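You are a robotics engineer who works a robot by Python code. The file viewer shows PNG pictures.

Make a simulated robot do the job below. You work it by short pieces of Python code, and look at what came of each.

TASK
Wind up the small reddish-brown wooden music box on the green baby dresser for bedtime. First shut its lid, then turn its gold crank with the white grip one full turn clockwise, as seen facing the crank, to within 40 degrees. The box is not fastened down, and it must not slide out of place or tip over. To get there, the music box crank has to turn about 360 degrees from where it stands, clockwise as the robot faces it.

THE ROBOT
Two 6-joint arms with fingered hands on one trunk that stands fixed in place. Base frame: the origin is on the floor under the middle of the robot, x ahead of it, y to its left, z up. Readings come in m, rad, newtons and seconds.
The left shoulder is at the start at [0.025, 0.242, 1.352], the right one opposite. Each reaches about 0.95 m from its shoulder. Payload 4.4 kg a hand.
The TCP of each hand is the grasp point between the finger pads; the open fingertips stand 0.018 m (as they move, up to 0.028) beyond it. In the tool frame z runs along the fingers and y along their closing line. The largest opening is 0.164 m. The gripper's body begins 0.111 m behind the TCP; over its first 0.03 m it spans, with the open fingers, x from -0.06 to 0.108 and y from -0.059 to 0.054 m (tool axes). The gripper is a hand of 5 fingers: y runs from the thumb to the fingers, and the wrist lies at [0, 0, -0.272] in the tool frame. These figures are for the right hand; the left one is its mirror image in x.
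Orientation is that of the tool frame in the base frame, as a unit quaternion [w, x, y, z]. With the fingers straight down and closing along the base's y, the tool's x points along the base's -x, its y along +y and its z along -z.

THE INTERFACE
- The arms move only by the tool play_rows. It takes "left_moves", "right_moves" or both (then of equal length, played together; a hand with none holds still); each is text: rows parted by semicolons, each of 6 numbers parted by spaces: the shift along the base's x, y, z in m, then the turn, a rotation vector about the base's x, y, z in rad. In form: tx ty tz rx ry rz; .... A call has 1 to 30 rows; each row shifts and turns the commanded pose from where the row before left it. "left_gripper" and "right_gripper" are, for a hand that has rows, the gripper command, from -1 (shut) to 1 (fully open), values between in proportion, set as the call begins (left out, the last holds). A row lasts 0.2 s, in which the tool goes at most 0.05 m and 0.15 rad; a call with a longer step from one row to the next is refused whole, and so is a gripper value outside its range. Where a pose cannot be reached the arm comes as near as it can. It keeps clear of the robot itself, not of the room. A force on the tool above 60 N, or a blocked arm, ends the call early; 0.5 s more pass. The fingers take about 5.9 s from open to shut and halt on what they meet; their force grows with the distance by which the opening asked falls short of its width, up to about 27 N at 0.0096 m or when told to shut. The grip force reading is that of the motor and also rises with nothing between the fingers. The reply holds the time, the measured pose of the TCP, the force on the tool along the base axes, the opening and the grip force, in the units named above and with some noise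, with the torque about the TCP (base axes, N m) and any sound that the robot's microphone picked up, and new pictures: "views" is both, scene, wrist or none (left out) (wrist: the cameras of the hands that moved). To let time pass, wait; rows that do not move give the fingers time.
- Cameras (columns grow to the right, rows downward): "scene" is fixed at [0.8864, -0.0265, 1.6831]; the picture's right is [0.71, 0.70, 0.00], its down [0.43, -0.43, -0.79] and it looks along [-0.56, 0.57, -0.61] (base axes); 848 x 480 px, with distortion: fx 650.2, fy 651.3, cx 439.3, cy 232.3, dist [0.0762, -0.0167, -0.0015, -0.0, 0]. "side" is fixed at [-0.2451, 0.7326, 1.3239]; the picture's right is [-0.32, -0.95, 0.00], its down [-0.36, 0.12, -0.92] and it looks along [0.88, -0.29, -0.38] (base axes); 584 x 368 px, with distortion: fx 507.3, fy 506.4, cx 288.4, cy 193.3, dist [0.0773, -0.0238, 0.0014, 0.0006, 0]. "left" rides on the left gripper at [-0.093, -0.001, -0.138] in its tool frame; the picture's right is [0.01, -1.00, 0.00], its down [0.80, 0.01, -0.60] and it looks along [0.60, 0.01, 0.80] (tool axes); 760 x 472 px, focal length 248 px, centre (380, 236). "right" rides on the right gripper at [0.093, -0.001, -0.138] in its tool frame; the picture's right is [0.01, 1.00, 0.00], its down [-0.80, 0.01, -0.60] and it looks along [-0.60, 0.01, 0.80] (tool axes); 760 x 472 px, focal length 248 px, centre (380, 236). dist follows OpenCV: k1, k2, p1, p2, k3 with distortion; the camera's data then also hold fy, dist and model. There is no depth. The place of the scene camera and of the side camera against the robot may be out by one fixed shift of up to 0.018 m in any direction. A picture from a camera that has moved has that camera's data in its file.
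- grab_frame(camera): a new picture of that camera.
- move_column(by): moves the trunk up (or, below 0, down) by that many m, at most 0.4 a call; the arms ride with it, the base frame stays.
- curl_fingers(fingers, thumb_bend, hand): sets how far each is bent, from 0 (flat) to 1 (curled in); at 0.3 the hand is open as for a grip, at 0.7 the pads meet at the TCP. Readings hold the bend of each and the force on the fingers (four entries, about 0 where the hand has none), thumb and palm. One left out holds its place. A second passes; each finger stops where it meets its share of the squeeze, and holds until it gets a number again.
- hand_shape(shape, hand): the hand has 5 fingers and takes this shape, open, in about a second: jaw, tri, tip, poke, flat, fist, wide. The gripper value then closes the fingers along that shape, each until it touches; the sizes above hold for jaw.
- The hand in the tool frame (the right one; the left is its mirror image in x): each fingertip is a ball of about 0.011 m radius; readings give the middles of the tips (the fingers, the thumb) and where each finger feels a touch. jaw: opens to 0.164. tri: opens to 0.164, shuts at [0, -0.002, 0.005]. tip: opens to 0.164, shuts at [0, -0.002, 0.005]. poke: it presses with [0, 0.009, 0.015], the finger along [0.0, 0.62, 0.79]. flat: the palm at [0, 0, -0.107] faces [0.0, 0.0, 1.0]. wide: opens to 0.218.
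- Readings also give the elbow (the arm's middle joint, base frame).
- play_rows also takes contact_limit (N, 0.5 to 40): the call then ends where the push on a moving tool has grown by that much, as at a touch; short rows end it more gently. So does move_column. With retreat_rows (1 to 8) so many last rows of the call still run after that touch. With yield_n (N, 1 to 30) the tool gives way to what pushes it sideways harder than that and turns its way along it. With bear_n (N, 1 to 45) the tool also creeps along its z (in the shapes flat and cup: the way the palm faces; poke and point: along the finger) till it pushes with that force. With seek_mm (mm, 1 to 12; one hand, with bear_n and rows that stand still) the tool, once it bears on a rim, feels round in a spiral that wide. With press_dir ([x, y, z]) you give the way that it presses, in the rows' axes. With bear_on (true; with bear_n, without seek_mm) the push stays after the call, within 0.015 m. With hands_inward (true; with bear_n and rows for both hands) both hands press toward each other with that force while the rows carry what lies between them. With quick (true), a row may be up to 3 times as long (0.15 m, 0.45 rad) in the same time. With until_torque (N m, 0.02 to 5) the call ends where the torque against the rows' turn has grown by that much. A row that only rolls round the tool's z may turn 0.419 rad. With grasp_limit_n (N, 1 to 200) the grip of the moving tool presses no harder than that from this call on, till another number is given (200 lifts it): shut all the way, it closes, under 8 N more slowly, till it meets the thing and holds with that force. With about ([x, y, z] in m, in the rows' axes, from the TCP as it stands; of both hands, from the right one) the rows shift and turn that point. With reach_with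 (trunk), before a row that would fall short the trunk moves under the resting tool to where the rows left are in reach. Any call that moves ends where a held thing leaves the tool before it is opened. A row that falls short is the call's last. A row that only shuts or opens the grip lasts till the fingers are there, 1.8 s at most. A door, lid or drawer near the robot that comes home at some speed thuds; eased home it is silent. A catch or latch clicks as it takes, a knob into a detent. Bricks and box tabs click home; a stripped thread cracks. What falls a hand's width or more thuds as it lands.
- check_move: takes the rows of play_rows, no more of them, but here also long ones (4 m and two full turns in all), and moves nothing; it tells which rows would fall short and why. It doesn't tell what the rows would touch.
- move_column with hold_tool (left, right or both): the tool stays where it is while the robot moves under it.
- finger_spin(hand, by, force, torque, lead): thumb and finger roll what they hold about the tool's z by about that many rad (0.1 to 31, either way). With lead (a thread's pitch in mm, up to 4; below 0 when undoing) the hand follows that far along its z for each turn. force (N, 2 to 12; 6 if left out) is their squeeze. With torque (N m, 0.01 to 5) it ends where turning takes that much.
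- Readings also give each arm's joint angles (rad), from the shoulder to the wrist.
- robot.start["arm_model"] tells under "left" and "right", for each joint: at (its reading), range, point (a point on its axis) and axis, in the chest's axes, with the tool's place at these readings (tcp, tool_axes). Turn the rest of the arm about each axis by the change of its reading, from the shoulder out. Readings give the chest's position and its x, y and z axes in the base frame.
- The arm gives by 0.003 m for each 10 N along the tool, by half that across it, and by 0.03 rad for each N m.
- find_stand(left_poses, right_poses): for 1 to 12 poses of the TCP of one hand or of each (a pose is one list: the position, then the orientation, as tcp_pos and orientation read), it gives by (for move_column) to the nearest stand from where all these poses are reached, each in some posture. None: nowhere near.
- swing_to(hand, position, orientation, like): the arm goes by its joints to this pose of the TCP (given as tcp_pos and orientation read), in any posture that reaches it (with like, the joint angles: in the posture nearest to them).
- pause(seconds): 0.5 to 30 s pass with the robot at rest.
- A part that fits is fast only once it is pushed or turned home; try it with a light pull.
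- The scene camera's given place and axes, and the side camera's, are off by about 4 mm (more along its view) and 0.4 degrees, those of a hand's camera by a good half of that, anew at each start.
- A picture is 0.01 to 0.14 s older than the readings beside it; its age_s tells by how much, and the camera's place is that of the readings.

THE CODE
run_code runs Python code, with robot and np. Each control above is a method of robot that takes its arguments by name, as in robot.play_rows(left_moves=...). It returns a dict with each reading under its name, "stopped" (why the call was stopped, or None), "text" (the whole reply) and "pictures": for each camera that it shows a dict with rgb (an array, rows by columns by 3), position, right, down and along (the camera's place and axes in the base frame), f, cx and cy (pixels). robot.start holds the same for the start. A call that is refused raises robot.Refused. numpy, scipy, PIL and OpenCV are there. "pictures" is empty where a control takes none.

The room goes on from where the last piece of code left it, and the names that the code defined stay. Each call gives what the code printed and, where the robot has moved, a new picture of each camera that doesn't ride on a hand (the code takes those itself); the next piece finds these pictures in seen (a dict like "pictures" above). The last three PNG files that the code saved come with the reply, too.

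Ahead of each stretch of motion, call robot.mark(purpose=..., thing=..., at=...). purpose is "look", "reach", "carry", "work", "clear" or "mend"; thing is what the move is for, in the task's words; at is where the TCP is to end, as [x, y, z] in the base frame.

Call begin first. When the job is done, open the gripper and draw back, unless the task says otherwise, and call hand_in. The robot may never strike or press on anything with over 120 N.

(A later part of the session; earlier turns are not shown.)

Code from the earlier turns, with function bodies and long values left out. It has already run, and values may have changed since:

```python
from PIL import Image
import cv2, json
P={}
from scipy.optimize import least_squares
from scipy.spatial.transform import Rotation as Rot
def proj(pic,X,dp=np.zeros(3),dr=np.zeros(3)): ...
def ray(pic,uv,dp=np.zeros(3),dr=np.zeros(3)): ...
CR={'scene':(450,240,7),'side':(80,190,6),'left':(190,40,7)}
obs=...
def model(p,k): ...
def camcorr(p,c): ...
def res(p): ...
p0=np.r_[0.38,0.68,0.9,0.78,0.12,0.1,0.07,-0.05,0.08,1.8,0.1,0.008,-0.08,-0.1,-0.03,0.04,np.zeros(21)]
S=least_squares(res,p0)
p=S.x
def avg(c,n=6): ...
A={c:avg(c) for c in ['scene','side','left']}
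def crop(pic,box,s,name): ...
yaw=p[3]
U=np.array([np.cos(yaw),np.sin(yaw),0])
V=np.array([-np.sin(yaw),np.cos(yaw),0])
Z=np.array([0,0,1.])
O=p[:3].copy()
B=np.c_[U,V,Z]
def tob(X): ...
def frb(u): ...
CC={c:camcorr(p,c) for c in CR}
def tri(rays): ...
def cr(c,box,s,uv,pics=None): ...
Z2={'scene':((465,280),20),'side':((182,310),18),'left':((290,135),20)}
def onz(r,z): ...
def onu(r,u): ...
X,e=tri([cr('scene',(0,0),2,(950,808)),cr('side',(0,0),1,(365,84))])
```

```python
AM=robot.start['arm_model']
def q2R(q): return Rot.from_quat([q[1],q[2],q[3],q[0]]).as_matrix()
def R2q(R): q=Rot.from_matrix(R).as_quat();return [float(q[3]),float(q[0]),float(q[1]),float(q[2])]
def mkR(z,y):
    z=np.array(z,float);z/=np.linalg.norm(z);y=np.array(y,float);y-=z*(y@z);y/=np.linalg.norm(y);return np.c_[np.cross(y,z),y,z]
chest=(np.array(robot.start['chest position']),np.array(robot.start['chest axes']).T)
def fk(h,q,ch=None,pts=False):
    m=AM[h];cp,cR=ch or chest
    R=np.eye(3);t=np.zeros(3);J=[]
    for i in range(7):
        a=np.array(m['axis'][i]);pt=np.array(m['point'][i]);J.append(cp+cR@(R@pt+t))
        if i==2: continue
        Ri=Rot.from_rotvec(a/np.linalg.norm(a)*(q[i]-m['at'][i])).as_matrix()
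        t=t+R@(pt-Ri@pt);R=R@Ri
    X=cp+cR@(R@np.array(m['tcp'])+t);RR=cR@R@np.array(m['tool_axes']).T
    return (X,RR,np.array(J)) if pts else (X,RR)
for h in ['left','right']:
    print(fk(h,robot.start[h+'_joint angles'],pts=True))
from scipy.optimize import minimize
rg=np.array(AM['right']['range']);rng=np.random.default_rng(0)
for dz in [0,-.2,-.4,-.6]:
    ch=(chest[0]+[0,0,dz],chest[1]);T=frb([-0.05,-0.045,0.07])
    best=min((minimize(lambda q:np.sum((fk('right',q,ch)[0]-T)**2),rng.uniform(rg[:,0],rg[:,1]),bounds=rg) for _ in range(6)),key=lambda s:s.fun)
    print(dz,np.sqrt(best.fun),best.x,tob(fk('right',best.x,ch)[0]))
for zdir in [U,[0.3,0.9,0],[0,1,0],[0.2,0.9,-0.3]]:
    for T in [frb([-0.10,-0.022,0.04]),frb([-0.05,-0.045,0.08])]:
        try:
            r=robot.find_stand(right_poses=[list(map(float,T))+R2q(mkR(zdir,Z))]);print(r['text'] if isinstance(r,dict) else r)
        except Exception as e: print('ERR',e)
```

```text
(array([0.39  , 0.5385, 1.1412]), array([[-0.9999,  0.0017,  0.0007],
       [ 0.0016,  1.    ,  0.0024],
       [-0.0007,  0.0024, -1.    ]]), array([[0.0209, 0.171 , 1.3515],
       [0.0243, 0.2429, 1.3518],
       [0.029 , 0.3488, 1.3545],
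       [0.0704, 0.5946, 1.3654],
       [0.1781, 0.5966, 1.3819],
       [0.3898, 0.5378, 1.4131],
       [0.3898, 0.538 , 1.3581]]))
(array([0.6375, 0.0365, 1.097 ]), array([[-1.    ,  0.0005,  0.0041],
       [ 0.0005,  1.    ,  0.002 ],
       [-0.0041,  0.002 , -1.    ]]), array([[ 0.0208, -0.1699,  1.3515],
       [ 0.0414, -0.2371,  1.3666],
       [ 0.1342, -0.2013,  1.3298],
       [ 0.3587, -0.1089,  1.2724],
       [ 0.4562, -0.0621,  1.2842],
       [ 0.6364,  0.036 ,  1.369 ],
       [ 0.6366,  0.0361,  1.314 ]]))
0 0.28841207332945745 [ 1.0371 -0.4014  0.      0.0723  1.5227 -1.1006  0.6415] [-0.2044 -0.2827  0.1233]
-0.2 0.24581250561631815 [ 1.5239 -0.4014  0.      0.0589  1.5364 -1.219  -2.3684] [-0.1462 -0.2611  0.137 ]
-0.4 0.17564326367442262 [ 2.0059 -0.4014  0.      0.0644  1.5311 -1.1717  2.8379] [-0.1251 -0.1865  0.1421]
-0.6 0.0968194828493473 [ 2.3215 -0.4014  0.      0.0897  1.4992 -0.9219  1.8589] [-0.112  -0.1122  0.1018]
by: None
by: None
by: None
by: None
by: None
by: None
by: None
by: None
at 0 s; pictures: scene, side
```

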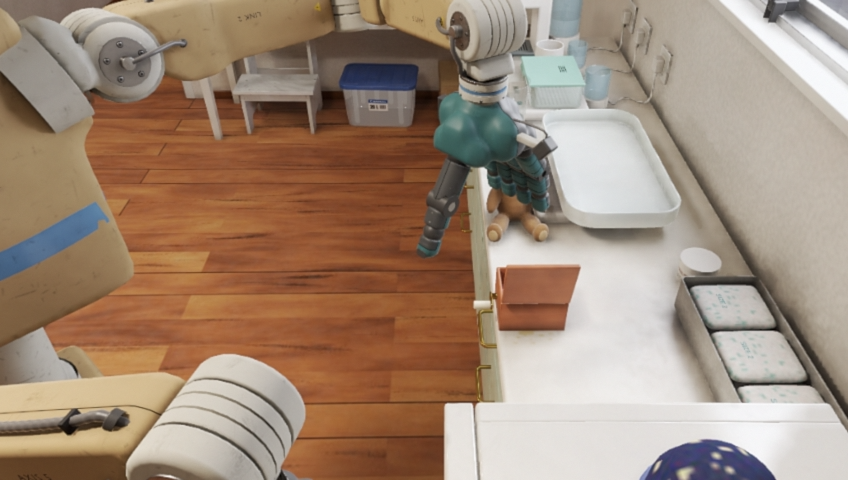

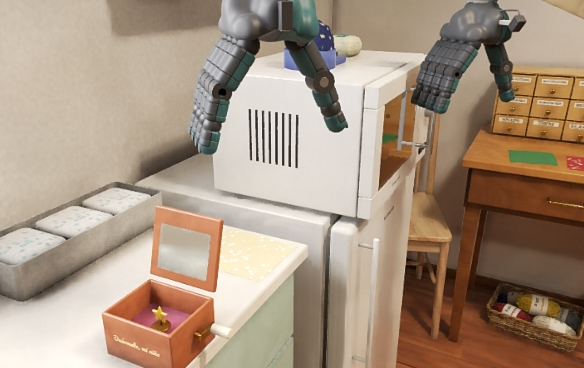

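```python
from scipy.interpolate import PchipInterpolator, CubicSpline
from scipy.spatial.transform import Slerp
st=robot.start
off=np.array(st['left_tcp_pos'])-fk('left',st['left_joint angles'])[0]
rgl=np.array(AM['left']['range']);idx=[0,1,3,4,5,6]
def ik(X,R,q0,ch=None):
    def f(v):
        q=np.zeros(7);q[idx]=v;x,r=fk('left',q,ch);return np.r_[(x+off-X)*3,Rot.from_matrix(r@R.T).as_rotvec()]
    s=least_squares(f,np.clip(np.array(q0)[idx],rgl[idx,0]+1e-3,rgl[idx,1]-1e-3),bounds=(rgl[idx,0],rgl[idx,1]));q=np.zeros(7);q[idx]=s.x;return q,np.linalg.norm(s.fun)
# finger joint geometry from the side picture
X0=np.array(st['left_tcp_pos']);R0=q2R(st['left_orientation'])
for n,uv,uvl in [('index PIP',(665/3,277/3),(158,192)),('thumb IP',(970/3,243/3),None)]:
    o,d=cr('side',(0,0),1,uv)
    for xt in ([0.057] if uvl else [0.016]):
        t=(xt-(o-X0)@R0[:,0])/(d@R0[:,0]);print(n,(o+t*d-X0)@R0)
def Rlid(tau,lam=0):
    tau=np.radians(tau);lam=np.radians(lam)
    z=-np.sin(tau)*V-np.cos(tau)*Z;y=np.cos(tau)*V-np.sin(tau)*Z
    return mkR(np.cos(lam)*z+np.sin(lam)*U,y)
q=st['left_joint angles']
for b,tau in [([-0.01,-0.075,0.16],0),([-0.01,0.01,0.14],15),([-0.01,0.045,0.08],30)]:
    for lam in [0,6]:
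        qq,e=ik(frb(b),Rlid(tau,lam),q);print(b,tau,lam,qq,round(e,4),tob(fk('left',qq,pts=True)[2][3]))
def Rcr(roll,beta=38):
    # roll 0: fingers above the thumb; roll 90: fingers on the +V side
    a=np.radians(roll);b=np.radians(beta);s=np.cos(a)*Z+np.sin(a)*V
    return mkR(np.cos(b)*U-np.sin(b)*s,s)
for roll in [0,30,45,60,90]:
    for beta in [38,25]:
        q2,e=ik(frb([-0.093,0,0.04]),Rcr(roll,beta),qq);print(roll,beta,q2,round(e,4),tob(fk('left',q2,pts=True)[2][3]),np.degrees(Rot.from_matrix(Rcr(roll,beta)@Rlid(30).T).magnitude()))
```

```text
index PIP [ 0.057   0.0763 -0.0606]
thumb IP [ 0.016  -0.0679 -0.059 ]
[-0.01, -0.075, 0.16] 0 0 [ 0.2472  1.1822  0.      1.3052 -1.9954  1.698  -0.962 ] 0.0 [-0.3028  0.0901  0.4089]
[-0.01, -0.075, 0.16] 0 6 [ 0.1398  1.235   0.      1.4432 -1.9846  1.5775 -0.8708] 0.0 [-0.3157  0.1159  0.4184]
[-0.01, 0.01, 0.14] 15 0 [-0.0576  1.3732  0.      1.1258 -1.4699  1.3543 -1.2904] 0.0 [-0.3353  0.1568  0.458 ]
[-0.01, 0.01, 0.14] 15 6 [-0.2318  1.4601  0.      1.2739 -1.3849  1.1312 -1.2222] 0.0 [-0.3508  0.1795  0.4873]
[-0.01, 0.045, 0.08] 30 0 [ 0.0424  1.2212  0.      0.6675 -1.2896  1.3906 -1.7569] 0.0 [-0.3314  0.1313  0.4091]
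[-0.01, 0.045, 0.08] 30 6 [-0.1625  1.272   0.      0.8936 -1.1402  1.1743 -1.6875] 0.0 [-0.3592  0.1685  0.4229]
0 38 [-0.5798  1.1473  0.      1.8995 -2.8623  0.8171 -1.787 ] 0.2127 [-0.453   0.2286  0.4078] 115.4938015462183
0 25 [-0.5505  1.1556  0.      1.8323 -2.8623  0.7337 -1.8099] 0.4187 [-0.4458  0.2246  0.4071] 122.92753381654477
30 38 [-0.7479  0.9798  0.      1.6519 -1.4903 -0.1883 -3.002 ] 0.1186 [-0.5262  0.247   0.3882] 101.07940701063202
30 25 [-0.6777  0.7607  0.      1.5805 -1.7151 -0.3804 -3.002 ] 0.1414 [-0.5674  0.2188  0.3265] 106.7795964927709
45 38 [-0.7366  0.9378  0.      1.6592 -1.7007 -0.2238 -2.6458] 0.0 [-0.5348  0.2433  0.3764] 95.77845851885026
45 25 [-0.6856  0.7513  0.      1.6617 -1.526  -0.3978 -3.002 ] 0.0046 [-0.5717  0.2189  0.326 ] 100.28858513676252
60 38 [-0.6896  0.8679  0.      1.4987 -2.461  -0.4007 -1.7434] 0.0 [-0.5425  0.2316  0.3521] 92.08649003713964
60 25 [-0.6622  0.7219  0.      1.5576 -1.9728 -0.4517 -2.3498] 0.0 [-0.5736  0.2114  0.3157] 95.18799868740209
90 38 [-0.5051  0.7087  0.      1.105  -2.7674 -0.8974 -1.1309] 0.0 [-0.5377  0.1814  0.2881] 90.27880039403883
90 25 [-0.5572  0.6304  0.      1.3008 -2.4204 -0.7348 -1.5   ] 0.0 [-0.5703  0.1793  0.2798] 90.1090139353313
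at 0 s; pictures: none, as the robot has not moved
```

```python
def allik(X,R,ch=None,n=10):
    out=[]
    for i in range(n):
        q0=np.array([-0.3,0.9,0,1.5,rng.uniform(-2.8,2.8),rng.uniform(-1.5,1.5),rng.uniform(-2.9,2.9)])
        q,e=ik(X,R,q0,ch)
        if e<1e-4 and not any(np.abs(q-o).max()<0.02 for o in out): out.append(q)
    return out
for roll in [-90,-60,-30,0,20,40,90]:
    for beta in [55,38,20]:
        print(roll,beta,[np.round(q[idx],2).tolist() for q in allik(frb([-0.1,0,0.04]),Rcr(roll,beta),n=7)])
```

```text
-90 55 [[0.03, 0.26, 1.17, 1.88, 1.64, -2.78], [0.03, 0.26, 1.17, -1.26, -1.64, 0.36]]
-90 38 [[-0.18, 0.25, 1.39, -1.38, -1.36, 0.36], [-0.18, 0.25, 1.39, 1.76, 1.36, -2.78]]
-90 20 [[-0.37, 0.3, 1.51, -1.5, -1.05, 0.49], [-0.37, 0.3, 1.51, 1.64, 1.05, -2.65]]
-60 55 [[-0.11, 0.39, 1.63, -0.75, -1.64, 0.4], [-0.11, 0.39, 1.63, 2.39, 1.64, -2.74]]
-60 38 [[-0.29, 0.35, 1.72, 2.21, 1.31, -2.65], [-0.29, 0.36, 1.72, -0.93, -1.31, 0.5]]
-60 20 [[-0.45, 0.37, 1.69, -1.2, -0.97, 0.77]]
-30 55 [[-0.29, 0.72, 1.91, -0.08, -1.53, 0.78]]
-30 38 [[-0.44, 0.6, 1.93, -0.45, -1.21, 0.86], [-0.44, 0.6, 1.93, 2.69, 1.21, -2.28]]
-30 20 [[-0.53, 0.48, 1.81, 2.19, 0.87, -1.97], [-0.53, 0.48, 1.81, -0.95, -0.87, 1.17]]
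0 55 [[-0.59, 1.15, 1.95, 0.38, -0.91, 1.31], [-0.59, 1.15, 1.95, -2.76, 0.91, -1.84]]
0 38 [[-0.63, 0.88, 1.96, -0.19, -0.84, 1.45]]
0 20 [[-0.62, 0.61, 1.82, -0.89, -0.69, 1.76], [-0.62, 0.61, 1.82, 2.25, 0.69, -1.38]]
20 55 [[-0.76, 1.26, 1.83, 0.43, -0.36, 1.56], [-0.76, 1.26, 1.83, -2.71, 0.36, -1.59]]
20 38 [[-0.73, 0.97, 1.88, -0.34, -0.49, 1.98], [-0.73, 0.97, 1.88, 2.8, 0.49, -1.16]]
20 20 [[-0.66, 0.66, 1.78, -1.05, -0.56, 2.31], [-0.66, 0.66, 1.78, 2.09, 0.56, -0.83]]
40 55 [[-0.77, 1.17, 1.63, -0.13, 0.13, 2.22]]
40 38 [[-0.76, 0.95, 1.72, 1.88, 0.23, -0.0]]
40 20 [[-0.67, 0.67, 1.69, 1.72, 0.48, -0.13]]
90 55 [[-0.33, 0.77, 0.72, 0.02, 1.27, 2.3]]
90 38 [[-0.52, 0.7, 1.12, -2.76, -0.9, -1.14], [-0.52, 0.7, 1.12, 0.38, 0.9, 2.0]]
90 20 [[-0.58, 0.59, 1.37, 0.87, 0.71, 1.47], [-0.58, 0.59, 1.37, -2.27, -0.71, -1.67]]
at 0 s; pictures: none, as the robot has not moved
```

```python
ft=np.array([0,0.62,0.79]);ft/=np.linalg.norm(ft)
C=frb([-0.095,0,0.04])
for dz in [0,-0.15,0.1]:
  ch=(chest[0]+[0,0,dz],chest[1])
  for j5,j6 in [(-2.6,0.45),(-2.5,0.6),(-2.65,0.7)]:
    def Q(v): q=np.zeros(7);q[idx]=v;return q
    b=rgl[idx].copy();b[3]=[j5,0];b[4]=[j6,1.9]
    s=minimize(lambda v:-(fk('left',Q(v),ch)[1]@ft)@U,[-0.6,1.15,1.9,-2.4,0.8,-1.8],bounds=b,constraints={'type':'eq','fun':lambda v:fk('left',Q(v),ch)[0]+off-C})
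    R=fk('left',Q(s.x),ch)[1]
    print(dz,np.round(s.x,2),'ang',round(np.degrees(np.arccos(-s.fun)),1),'f',np.round((R@ft)@B,2),'z',np.round(R[:,2]@B,2),'x',np.round(R[:,0]@B,2))
```

```text
0 [-0.72  1.28  1.84 -2.6   0.45 -1.7 ] ang 18.5 f [ 0.95 -0.09 -0.3 ] z [ 0.55 -0.23 -0.8 ] x [-0.    0.96 -0.28]
0 [-0.67  1.29  1.86 -2.5   0.6  -1.82] ang 21.3 f [ 0.93 -0.07 -0.36] z [ 0.51 -0.16 -0.85] x [ 0.    0.98 -0.19]
0 [-0.65  1.23  1.89 -2.65  0.7  -1.78] ang 18.4 f [ 0.95 -0.04 -0.31] z [ 0.55 -0.11 -0.83] x [ 0.    0.99 -0.13]
-0.15 [-1.1   2.57  2.21 -2.6   1.06 -0.77] ang 7.8 f [ 0.99  0.07 -0.12] z [ 0.7   0.35 -0.63] x [0.   0.87 0.49]
-0.15 [-1.07  2.57  2.18 -2.5   1.   -0.86] ang 11.2 f [ 0.98  0.1  -0.17] z [ 0.65  0.38 -0.65] x [0.   0.86 0.5 ]
-0.15 [-1.12  2.57  2.22 -2.65  1.09 -0.72] ang 6.1 f [ 0.99  0.05 -0.09] z [ 0.72  0.34 -0.61] x [0.   0.87 0.48]
0.1 [-0.53  0.88  1.59 -2.6   0.45 -2.14] ang 16.4 f [ 0.96 -0.08 -0.27] z [ 0.58 -0.22 -0.78] x [ 0.    0.96 -0.27]
0.1 [-0.49  0.92  1.6  -2.5   0.6  -2.23] ang 21.5 f [ 0.93 -0.07 -0.36] z [ 0.5  -0.17 -0.85] x [ 0.    0.98 -0.2 ]
0.1 [-0.47  0.88  1.63 -2.65  0.7  -2.17] ang 20.5 f [ 0.94 -0.04 -0.35] z [ 0.52 -0.1  -0.85] x [ 0.    0.99 -0.12]
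at 0 s; pictures: none, as the robot has not moved
```

```python
def rows(poses,X,R):
    out=[]
    for x,r in poses:
        out.append(' '.join(f'{v:.5f}' for v in np.r_[x-X,Rot.from_matrix(r@R.T).as_rotvec()]));X,R=x,r
    return '; '.join(out)
def ease(n): t=np.arange(1,n+1)/n;return t*t*(3-2*t)
def bez(pts,s):
    pts=[np.array(a,float) for a in pts]
    while len(pts)>1: pts=[a*(1-s)+b*s for a,b in zip(pts,pts[1:])]
    return pts[0]
def slerp(Ra,Rb,s): return Rot.from_rotvec(Rot.from_matrix(Rb@Ra.T).as_rotvec()*s).as_matrix()@Ra
hinge=np.array([-0.053,0.0714])
TH=np.array([-0.0315,0.009]);FI=np.array([0.0285,0.012])  # tool y,z of thumb and finger tips
def ax2(tau): t=np.radians(tau);return np.array([[np.cos(t),-np.sin(t)],[-np.sin(t),-np.cos(t)]])
# key poses: thumb centre (V,z), tilt
def lidpt(th,r,n): a=np.radians(th);return hinge+r*np.array([np.cos(a),np.sin(a)])+n*np.array([-np.sin(a),np.cos(a)])
keys=[(lidpt(104.6,0.088,0.029),0),(lidpt(80,0.086,0.0165),2),(lidpt(60,0.081,0.0165),10),(lidpt(40,0.074,0.017),19),(lidpt(20,0.066,0.019),27),(lidpt(8,0.066,0.021),30),(lidpt(0,0.070,0.022),30)]
def dist(pt,th):
    a=np.radians(th);d=pt-hinge;r=d@[np.cos(a),np.sin(a)];n=d@[-np.sin(a),np.cos(a)]
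    return np.hypot(max(0.004-r,0,r-0.110),max(abs(n)-0.004,0)),n
for t,tau in keys:
    tcp=t-TH@ax2(tau);f=tcp+FI@ax2(tau)
    ths=np.arange(0,104.7,.5)
    lo=[a for a in ths if dist(f,a)[0]<0.011];hi=[a for a in ths if dist(t,a)[0]<0.0125]
    print('tcp',tcp,'tau',tau,'thumb',t,'finger',f,'r',round(np.linalg.norm(f-hinge),3),'lid between',max(lo,default=0),min(hi,default=104.6))
Xs=frb(np.r_[-0.005,keys[0][0]-TH@ax2(0)]);Rs=Rlid(0)
ctrl=[X0,frb([-0.04,-0.105,0.30]),frb([-0.005,-0.092,0.245]),Xs]
app=[(bez(ctrl,s),slerp(R0,Rs,np.sin(min(1,s/0.85)*np.pi/2))) for s in ease(22)]
for x,r in app[10:]: print(tob(x))
allp=app+[(frb(np.r_[-0.005,t-TH@ax2(tau)]),Rlid(tau)) for t,tau in keys[1:]]
print(robot.check_move(left_moves=rows(allp,X0,R0))['text'])
```

```text
tcp [-0.0717  0.1582] tau 0 thumb [-0.1032  0.1492] finger [-0.0432  0.1462] r 0.075 lid between 94.0 104.6
tcp [-0.0225  0.1669] tau 2 thumb [-0.0543  0.159 ] finger [0.0055 0.1539] r 0.101 lid between 63.0 80.5
tcp [0.0058 0.1532] tau 10 thumb [-0.0268  0.1498] finger [0.0318 0.1364] r 0.107 lid between 45.5 60.5
tcp [0.0255 0.1302] tau 19 thumb [-0.0072  0.132 ] finger [0.0485 0.1096] r 0.108 lid between 28.5 40.5
tcp [0.0347 0.1055] tau 27 thumb [0.0025 0.1118] finger [0.0546 0.0819] r 0.108 lid between 13.5 22.5
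tcp [0.0412 0.0934] tau 30 thumb [0.0094 0.1014] finger [0.0599 0.0688] r 0.113 lid between 6.0 12.0
tcp [0.0488 0.0854] tau 30 thumb [0.017  0.0934] finger [0.0675 0.0608] r 0.121 lid between 0 4.5
[-0.0318 -0.0989  0.2633]
[-0.0249 -0.0954  0.2521]
[-0.0192 -0.0919  0.2401]
[-0.0146 -0.0885  0.2276]
[-0.0111 -0.0853  0.2149]
[-0.0085 -0.0822  0.2025]
[-0.0068 -0.0794  0.1908]
[-0.0058 -0.0769  0.1802]
[-0.0053 -0.0748  0.1712]
[-0.0051 -0.0731  0.1643]
[-0.005  -0.0721  0.1598]
[-0.005  -0.0717  0.1582]
every row is in reach
left fingertips at the last pose, as now bent (base frame): [[0.323, 0.83, 0.859], [0.302, 0.809, 0.859], [0.282, 0.79, 0.859], [0.262, 0.769, 0.859], [0.407, 0.684, 0.956]]
at 0 s; pictures: scene, side
```

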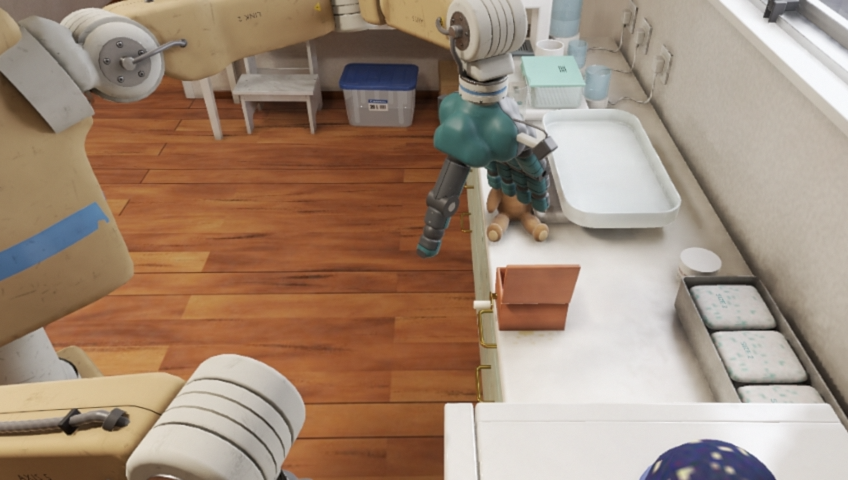

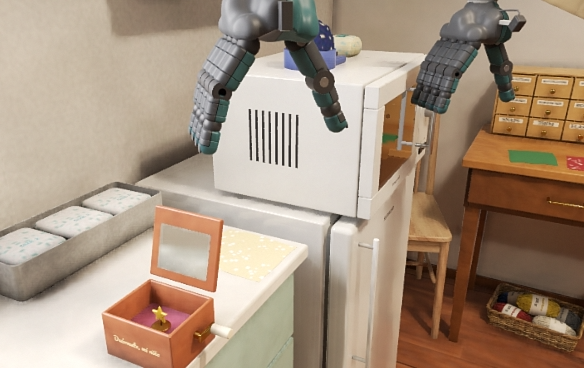

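```python
def show(r):
    print('stopped',r['stopped'])
    print('\n'.join(l for l in r['text'].split('\n') if not l.startswith('right_')))
    print('tcp box',tob(r['left_tcp_pos']))
    R=q2R(r['left_orientation']);print('tips box\n',tob(np.array(r['left_tcp_pos'])+np.array(r['left_fingertips'])@R.T))
robot.mark(purpose='reach',thing='music box lid',at=[float(v) for v in Xs])
r=robot.play_rows(left_moves=rows(app,X0,R0),left_gripper=-0.573,views='both');show(r)
cmd=(Xs,Rs)
Image.fromarray(r['pictures']['left']['rgb']).save('l.png')
crop(r['pictures']['side'],(60,100,300,368),4,'sd.png')
```

```text
stopped None
clock: 5.6
left_tcp_pos: [0.4329, 0.6601, 0.984]
left_orientation: [0.002, -0.381, 0.924, 0.0]
left_wrist_force: [-0.5, 0.1, 0.2]
left_moment: [0.02, 0.03, -0.04]
left_grip_width: 0.0346
left_grasp_force: 0.0
left_shape: jaw
left_bend: [0.62, 0.61]
left_finger forces: [0.1, 0.0, 0.0, 0.0, 0.0, 0.0]
left_fingertips: [[-0.0427, 0.0286, 0.006], [-0.014, 0.0283, 0.0065], [0.0139, 0.0279, 0.0062], [0.0423, 0.0286, 0.0057], [0.0001, -0.0322, 0.0026]]
left_joint angles: [0.237, 1.197, 0.0, 1.304, -1.984, 1.679, -0.969]
left_elbow: [0.107, 0.5654, 1.2357]
left joints allow a turn about the tool's z of: [1.92, -4.014]
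trunk travel left (down, up): [-0.604, 0.138]
chest position: [0.0094, 0.0071, 1.3506]
chest axes: [[0.9999, -0.0001, -0.0106], [0.0, 1.0, -0.0048], [0.0106, 0.0048, 0.9999]]
tcp box [-0.0076 -0.0703  0.1614]
tips box
 [[ 0.0351 -0.0417  0.1555]
 [ 0.0064 -0.042   0.1549]
 [-0.0215 -0.0424  0.1551]
 [-0.0499 -0.0417  0.1555]
 [-0.0077 -0.1025  0.1588]]
Traceback (most recent call last):
  File "code11", line 11, in <module>
    crop(r['pictures']['side'],(60,100,300,368),4,'sd.png')
         ~~~~~~~~~~~~~^^^^^^^^
KeyError: 'side'
at 6 s; pictures: scene, side, l.png
```

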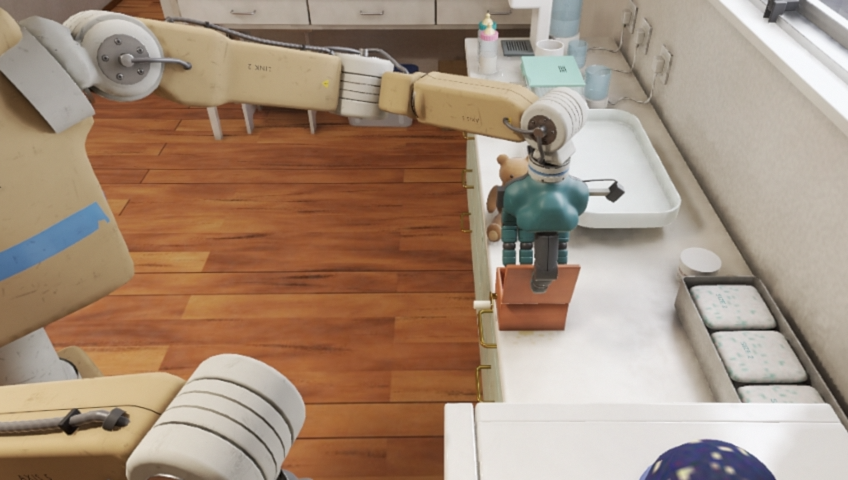

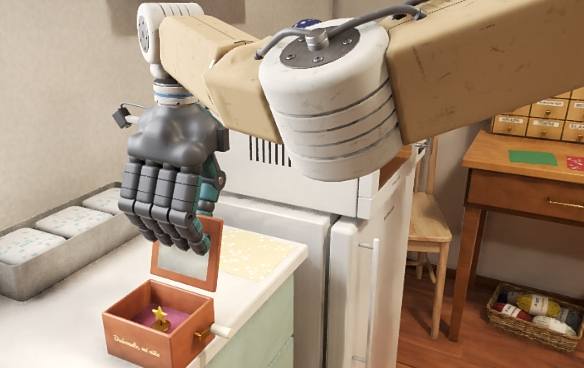

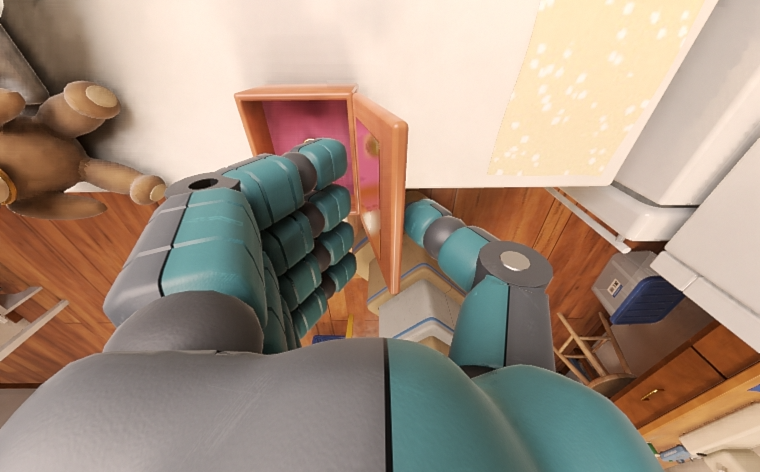

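```python
L1=avg('left',4)
def overlay(pic,cc,box,s,name,pts):
    im=np.array(crop(pic,box,s,name))
    for X in pts:
        uv=(proj(pic,X,*cc)[0]+0.5-np.array(box[:2]))*s
        cv2.drawMarker(im,(int(uv[0]),int(uv[1])),(0,0,255),cv2.MARKER_CROSS,10,1)
    Image.fromarray(im).save(name)
ks=[f'b{a}{b}{c}' for a in '+-' for b in '+-' for c in '01']+[f'l{a}{b}{c}' for a in '+-' for b in 'tb' for c in 'io']+['ge','gb']
def tips(r): return np.array(r['left_tcp_pos'])+np.array(r['left_fingertips'])@q2R(r['left_orientation']).T
overlay(L1,(np.zeros(3),np.zeros(3)),(220,70,480,310),5,'l.png',[model(p,k) for k in ks]+list(tips(r)))
overlay(seen['side'],CC['side'],(80,170,260,368),5,'sd.png',[model(p,k) for k in ks]+list(tips(r)))
overlay(seen['scene'],CC['scene'],(450,220,610,360),6,'sc.png',[model(p,k) for k in ks]+list(tips(r)))
print(L1['position'],tob(L1['position']))
```

```text
[0.4977 0.7245 1.1229] [ 0.0837 -0.0703  0.3003]
at 6 s; pictures: l.png, sd.png, sc.png
```

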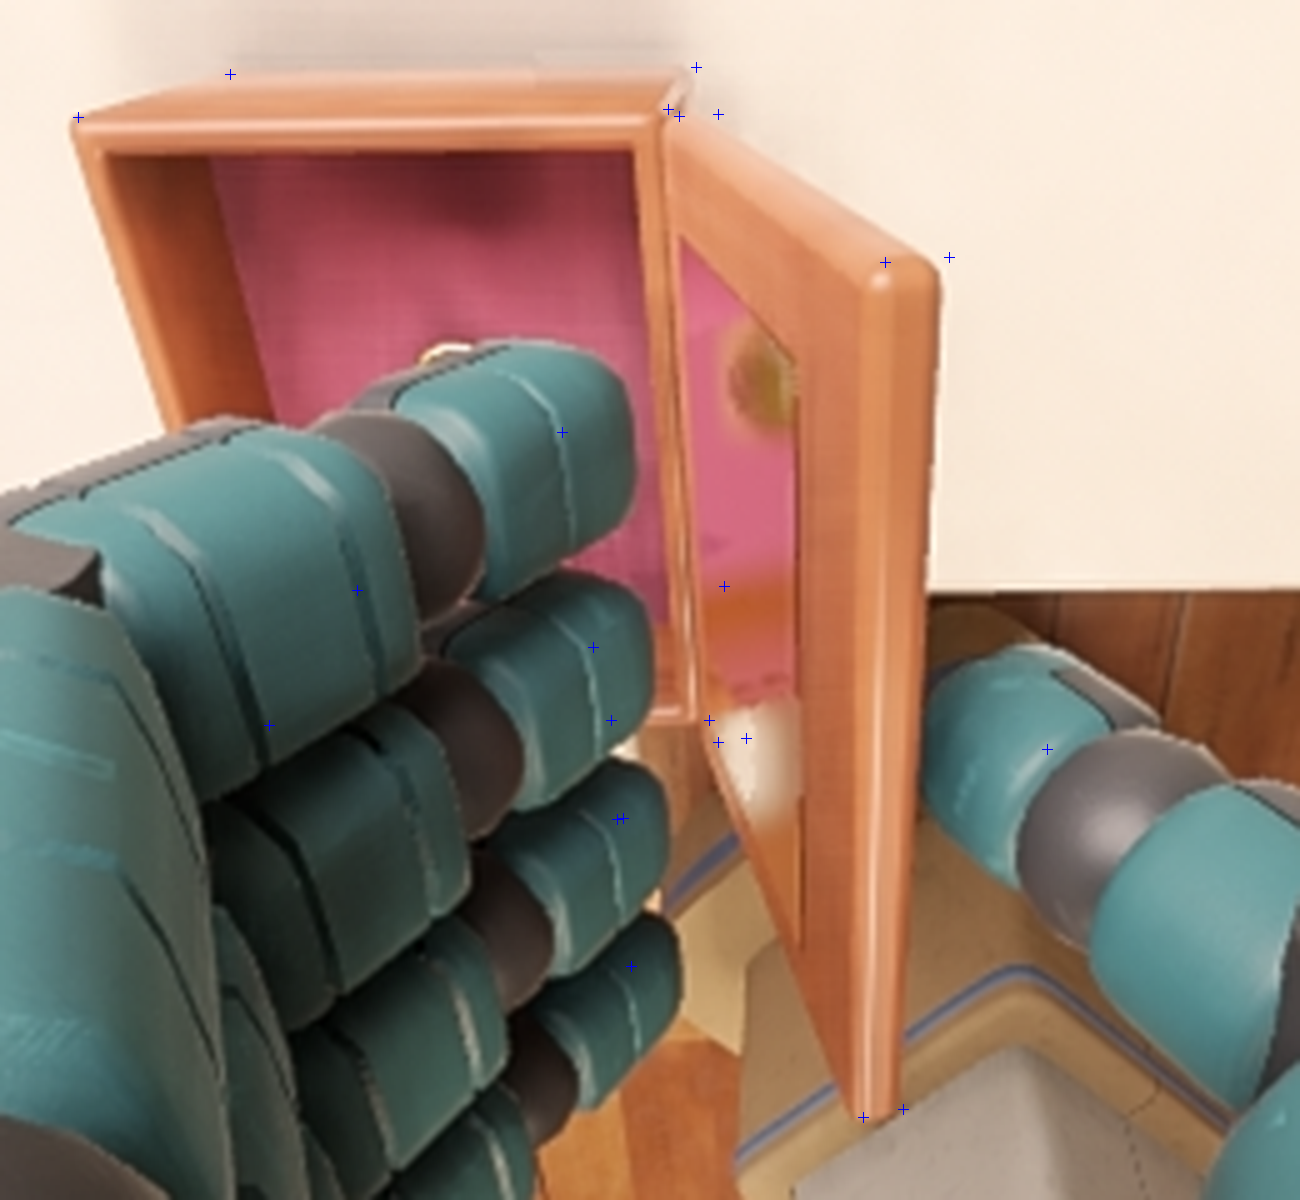

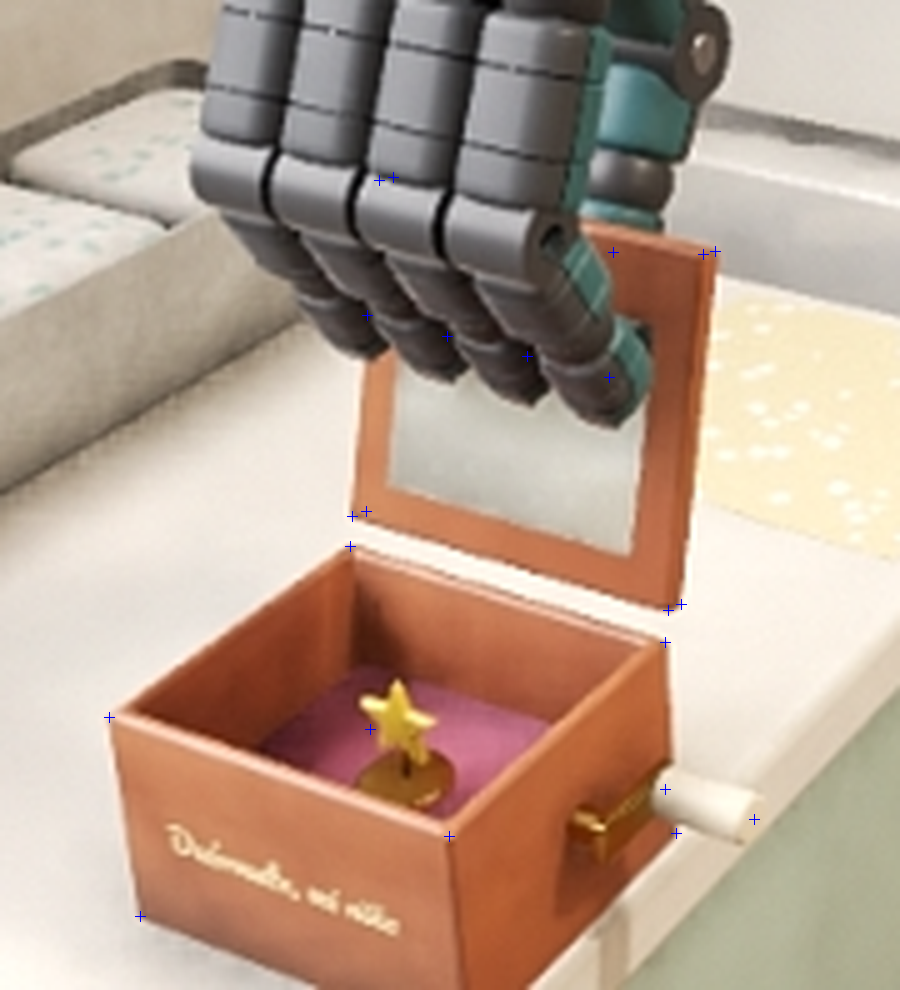

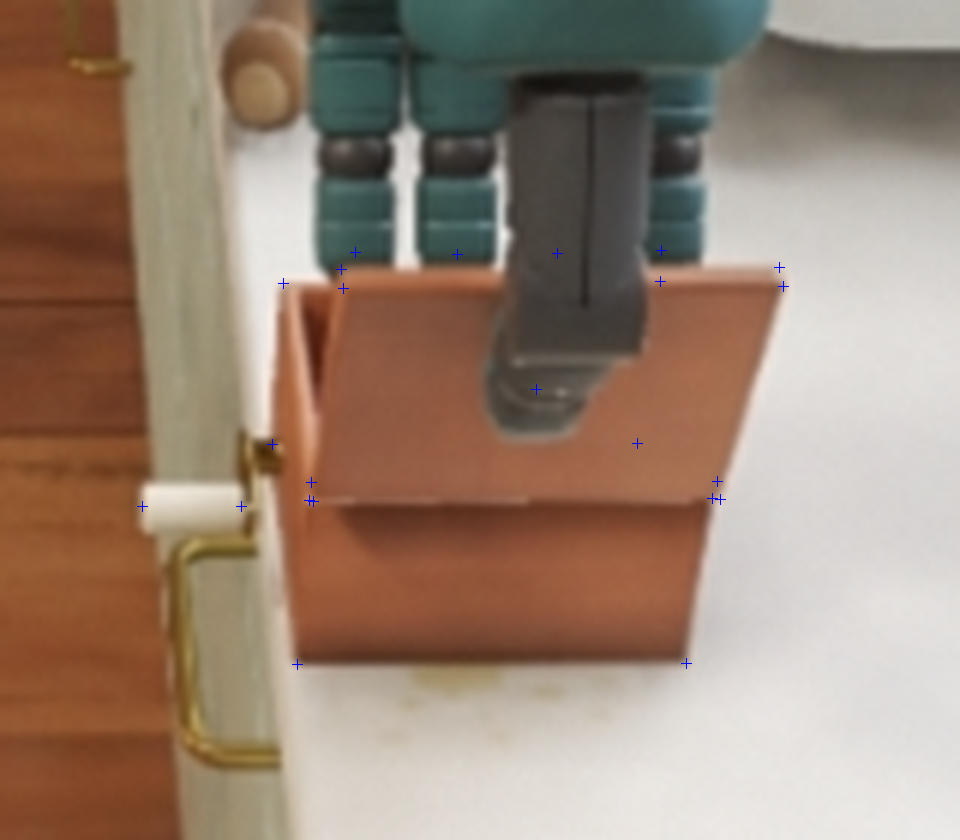

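```python
TH=np.array([-0.032,0.003]);FI=np.array([0.0285,0.006])
Xc=np.array(r['left_tcp_pos']);Rc=q2R(r['left_orientation'])
keys=[(tob(Xc)[1:]+TH@ax2(0),0),(lidpt(80,0.088,0.0165),2.5),(lidpt(60,0.081,0.0165),10),(lidpt(40,0.073,0.017),19),(lidpt(20,0.066,0.019),27),(lidpt(8,0.066,0.021),30),(lidpt(0,0.071,0.021),30)]
K=np.array([np.r_[t-TH@ax2(tau),tau] for t,tau in keys])
sK=np.r_[0,np.cumsum(np.linalg.norm(np.diff(K[:,:2],axis=0),axis=1))]
spl=CubicSpline(sK,K,bc_type='natural');u0=tob(Xc)[0]
def lidpose(s): k=spl(s);return frb([u0,k[0],k[1]]),Rlid(k[2])
n=16;t=np.arange(1,n+1)/n
seg=[lidpose(s) for s in sK[3]*(0.5*t+0.5*ease(n))]
print(K,sK)
robot.mark(purpose='work',thing='music box lid',at=[float(v) for v in lidpose(sK[-1])[0]])
r=robot.play_rows(left_moves=rows(seg,Xc,Rc),views='wrist');show(r)
cmd=seg[-1];print(tob(cmd[0]))
Image.fromarray(r['pictures']['left']['rgb']).save('l.png')
```

```text
[[-0.0703  0.1614  0.    ]
 [-0.0219  0.1625  2.5   ]
 [ 0.0052  0.1472 10.    ]
 [ 0.0232  0.1238 19.    ]
 [ 0.0324  0.1    27.    ]
 [ 0.0386  0.088  30.    ]
 [ 0.0472  0.079  30.    ]] [0.     0.0485 0.0796 0.1092 0.1347 0.1482 0.1606]
stopped None
clock: 9.3
left_tcp_pos: [0.3659, 0.7257, 0.9461]
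left_orientation: [0.058, -0.378, 0.912, -0.151]
left_wrist_force: [0.2, -0.4, 0.2]
left_moment: [-0.04, -0.01, -0.02]
left_grip_width: 0.0348
left_grasp_force: 0.0
left_shape: jaw
left_bend: [0.62, 0.61]
left_finger forces: [0.0, 0.0, 0.0, 0.0, 0.2, 0.0]
left_fingertips: [[-0.0427, 0.0286, 0.006], [-0.014, 0.0283, 0.0065], [0.0139, 0.0279, 0.0062], [0.0423, 0.0286, 0.0057], [0.0001, -0.0322, 0.0026]]
left_joint angles: [-0.044, 1.337, 0.0, 1.016, -1.421, 1.344, -1.41]
left_elbow: [0.0443, 0.587, 1.2706]
left joints allow a turn about the tool's z of: [1.571, -4.363]
trunk travel left (down, up): [-0.604, 0.138]
chest position: [0.0092, 0.0068, 1.3503]
chest axes: [[0.9999, 0.0, -0.01], [0.0, 1.0, -0.0053], [0.01, 0.0053, 0.9999]]
tcp box [-0.0089  0.0234  0.1235]
tips box
 [[ 0.0337  0.0487  0.1083]
 [ 0.005   0.0482  0.1082]
 [-0.0229  0.0479  0.1088]
 [-0.0513  0.0486  0.1093]
 [-0.0088 -0.0079  0.1313]]
[-0.0076  0.0232  0.1238]
at 9 s; pictures: scene, side, l.png
```

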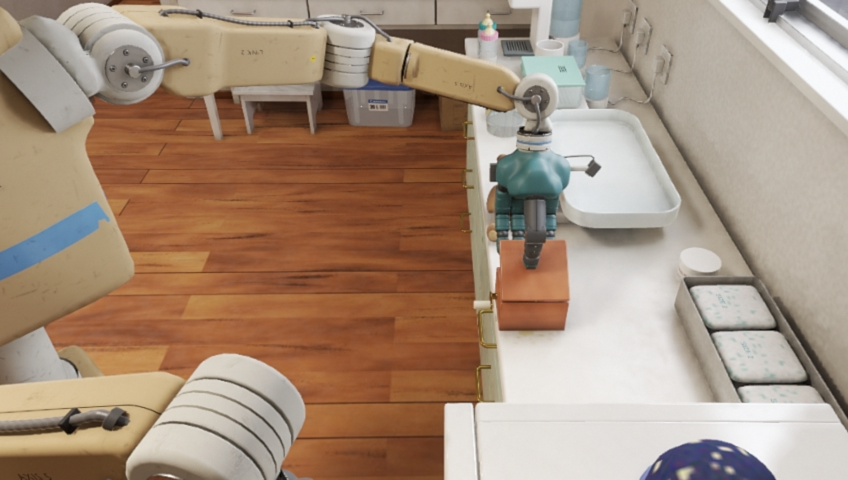

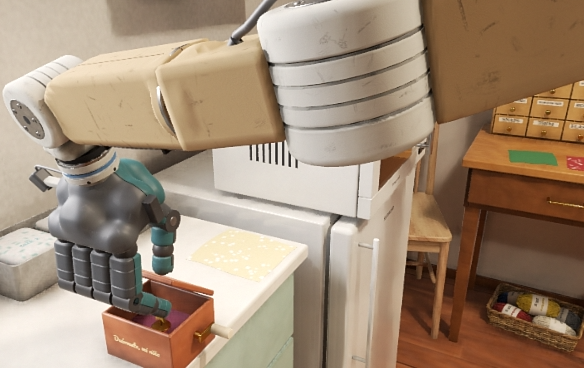

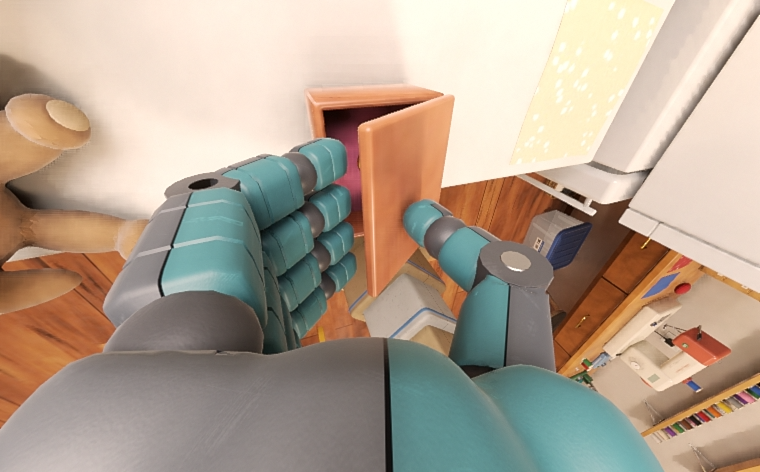

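```python
L2=avg('left',4)
def lidcorners(th): return [frb(np.r_[u,lidpt(th,rr,nn)]) for u in (-p[4]/2,p[4]/2) for rr in (0.004,0.110) for nn in (-0.004,0.004)]
overlay(L2,(np.zeros(3),np.zeros(3)),(290,70,480,310),5,'l.png',lidcorners(39.5)+[model(p,k) for k in ks[:8]]+list(tips(r)))
overlay(seen['side'],CC['side'],(90,240,250,368),7,'sd.png',lidcorners(39.5)+[model(p,k) for k in ks[:8]]+list(tips(r)))
overlay(seen['scene'],CC['scene'],(460,220,590,345),7,'sc.png',lidcorners(39.5)+[model(p,k) for k in ks[:8]]+list(tips(r)))
```

```text
at 9 s; pictures: l.png, sd.png, sc.png
```

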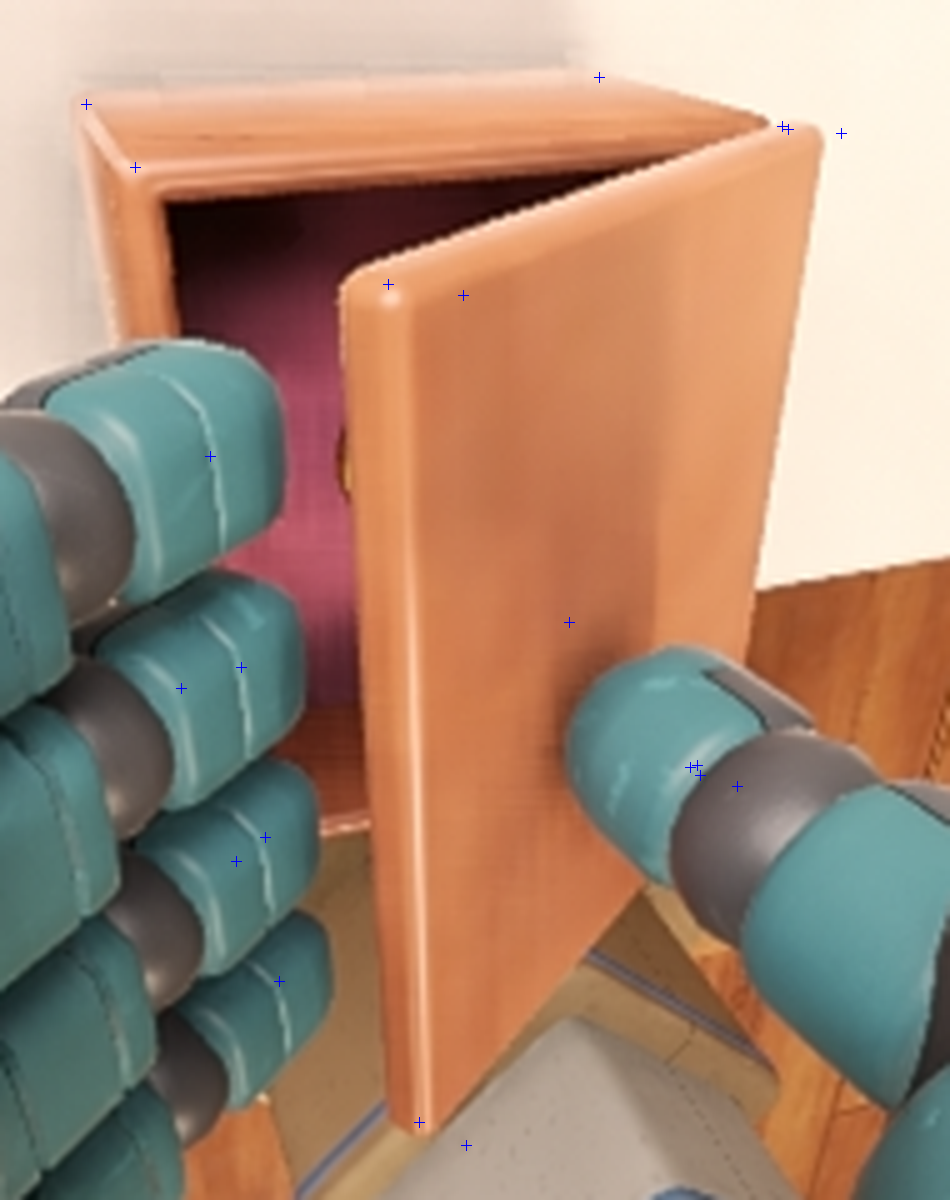

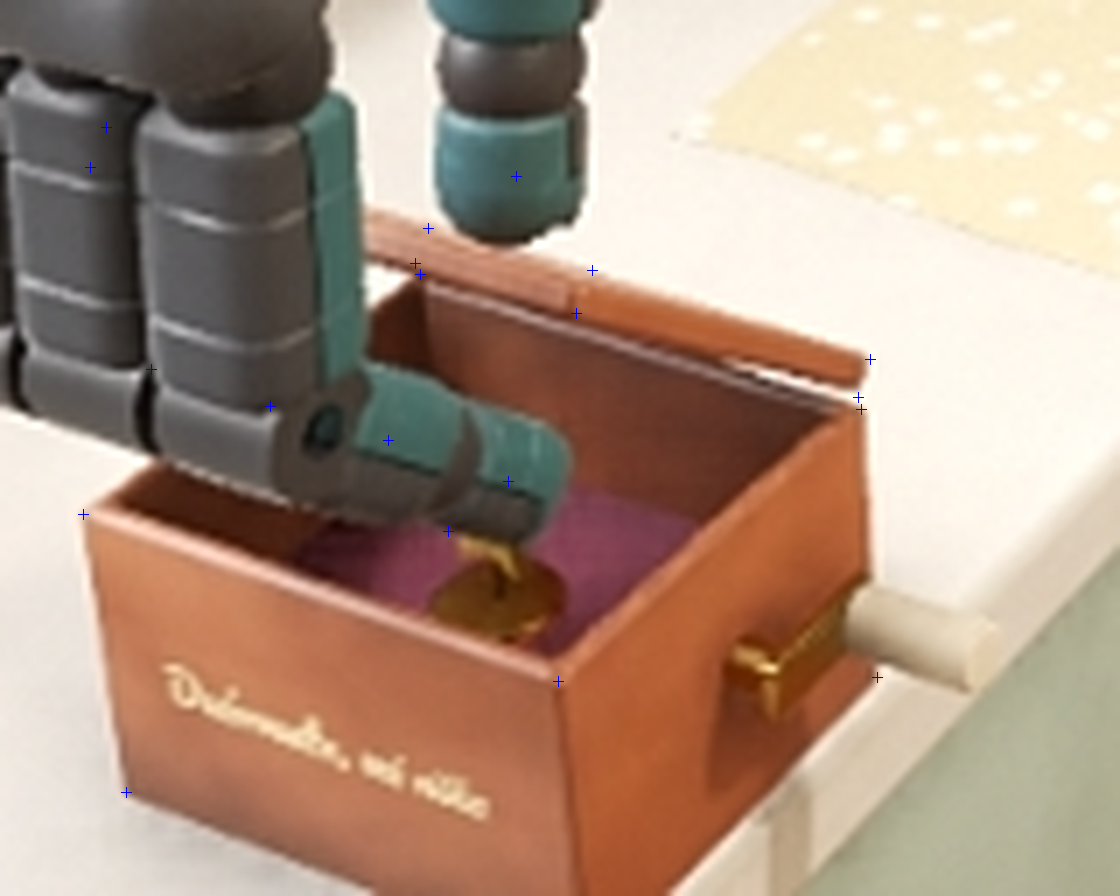

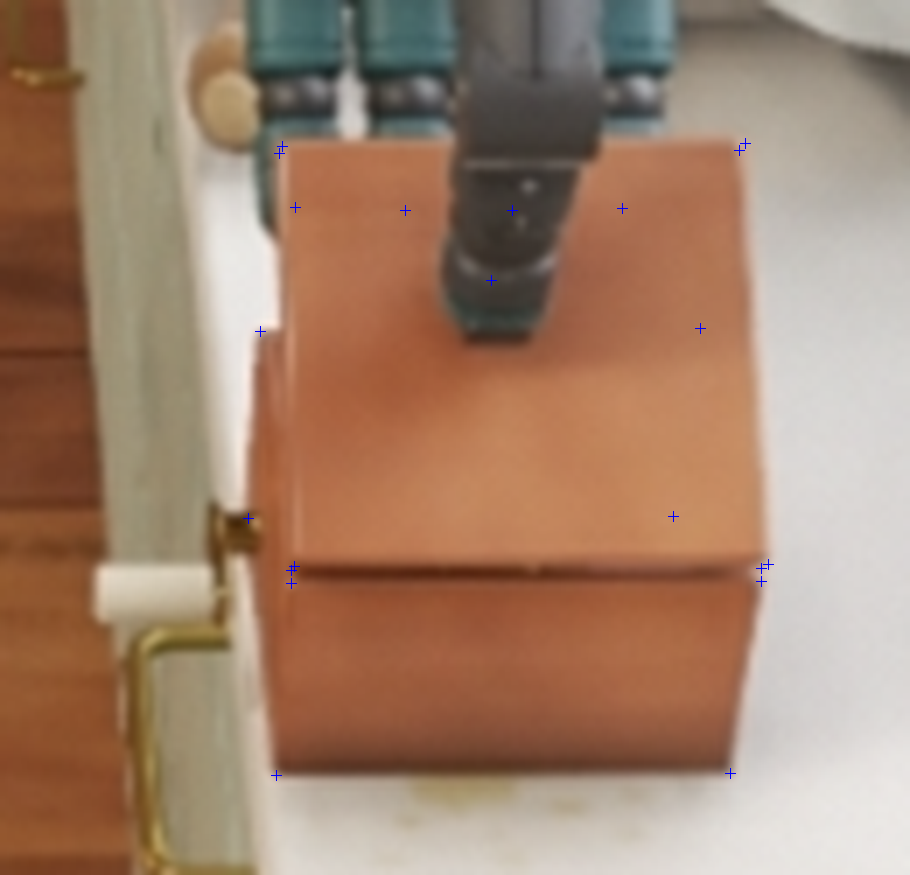

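```python
Xc=np.array(r['left_tcp_pos']);Rc=q2R(r['left_orientation']);u0=tob(Xc)[0]
t0=tob(Xc)[1:]+TH@ax2(19)
ctrl=[t0,[0.006,0.116],[0.021,0.108],[0.021,0.0865]]
n=20;t=np.arange(1,n+1)/n;ss=1-(0.35*(1-t)+0.65*(1-t)**2)
seg=[]
for s in ss:
    tau=19+4*min(1,s/0.6);th=bez(ctrl,s);seg.append((frb(np.r_[u0,th-TH@ax2(tau)]),Rlid(tau)))
robot.mark(purpose='work',thing='music box lid',at=[float(v) for v in seg[-1][0]])
r=robot.play_rows(left_moves=rows(seg,Xc,Rc),contact_limit=2.5,views='wrist');show(r)
print(tob(seg[-1][0]))
overlay(r['pictures']['left'],(np.zeros(3),np.zeros(3)),(260,20,560,310),4,'l.png',lidcorners(0)+[model(p,k) for k in ks[:8]])
overlay(avg('side',3),CC['side'],(90,240,250,368),7,'sd.png',lidcorners(0)+[model(p,k) for k in ks[:8]])
```

```text
stopped stopped in row 19 (left hand): the force on the tool changed by as much as was asked; the commanded pose now lies on the row's line, as far along as the tool got
clock: 13.7
left_tcp_pos: [0.3465, 0.7453, 0.9045]
left_orientation: [0.078, -0.37, 0.907, -0.187]
left_wrist_force: [-0.3, 0.9, 0.5]
left_moment: [-0.02, -0.03, 0.03]
left_grip_width: 0.0354
left_grasp_force: 0.1
left_shape: jaw
left_bend: [0.62, 0.61]
left_finger forces: [0.0, 0.0, 0.1, 0.0, 0.6, 0.1]
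left_fingertips: [[-0.0427, 0.0286, 0.006], [-0.014, 0.0283, 0.0065], [0.0139, 0.0279, 0.0062], [0.0423, 0.0286, 0.0057], [0.0001, -0.0322, 0.0026]]
left_touch: [-, -, -, -, [0.0027, -0.035, 0.0196]]
left_joint angles: [0.01, 1.246, 0.0, 0.785, -1.391, 1.349, -1.644]
left_elbow: [0.0534, 0.5798, 1.2375]
left joints allow a turn about the tool's z of: [1.222, -4.538]
trunk travel left (down, up): [-0.604, 0.138]
chest position: [0.009, 0.0068, 1.3503]
chest axes: [[1.0, -0.0001, -0.0099], [0.0, 1.0, -0.0053], [0.0099, 0.0053, 0.9999]]
heard: thud
stopped in row 19 (left hand): the force on the tool changed by as much as was asked; the commanded pose now lies on the row's line, as far along as the tool got
tcp box [-0.0088  0.051   0.0819]
tips box
 [[ 0.0341  0.0746  0.0651]
 [ 0.0054  0.0743  0.0647]
 [-0.0225  0.0743  0.0651]
 [-0.0509  0.0753  0.0652]
 [-0.0092  0.0204  0.0923]]
[-0.0089  0.0516  0.0768]
at 14 s; pictures: scene, side, l.png, sd.png
```

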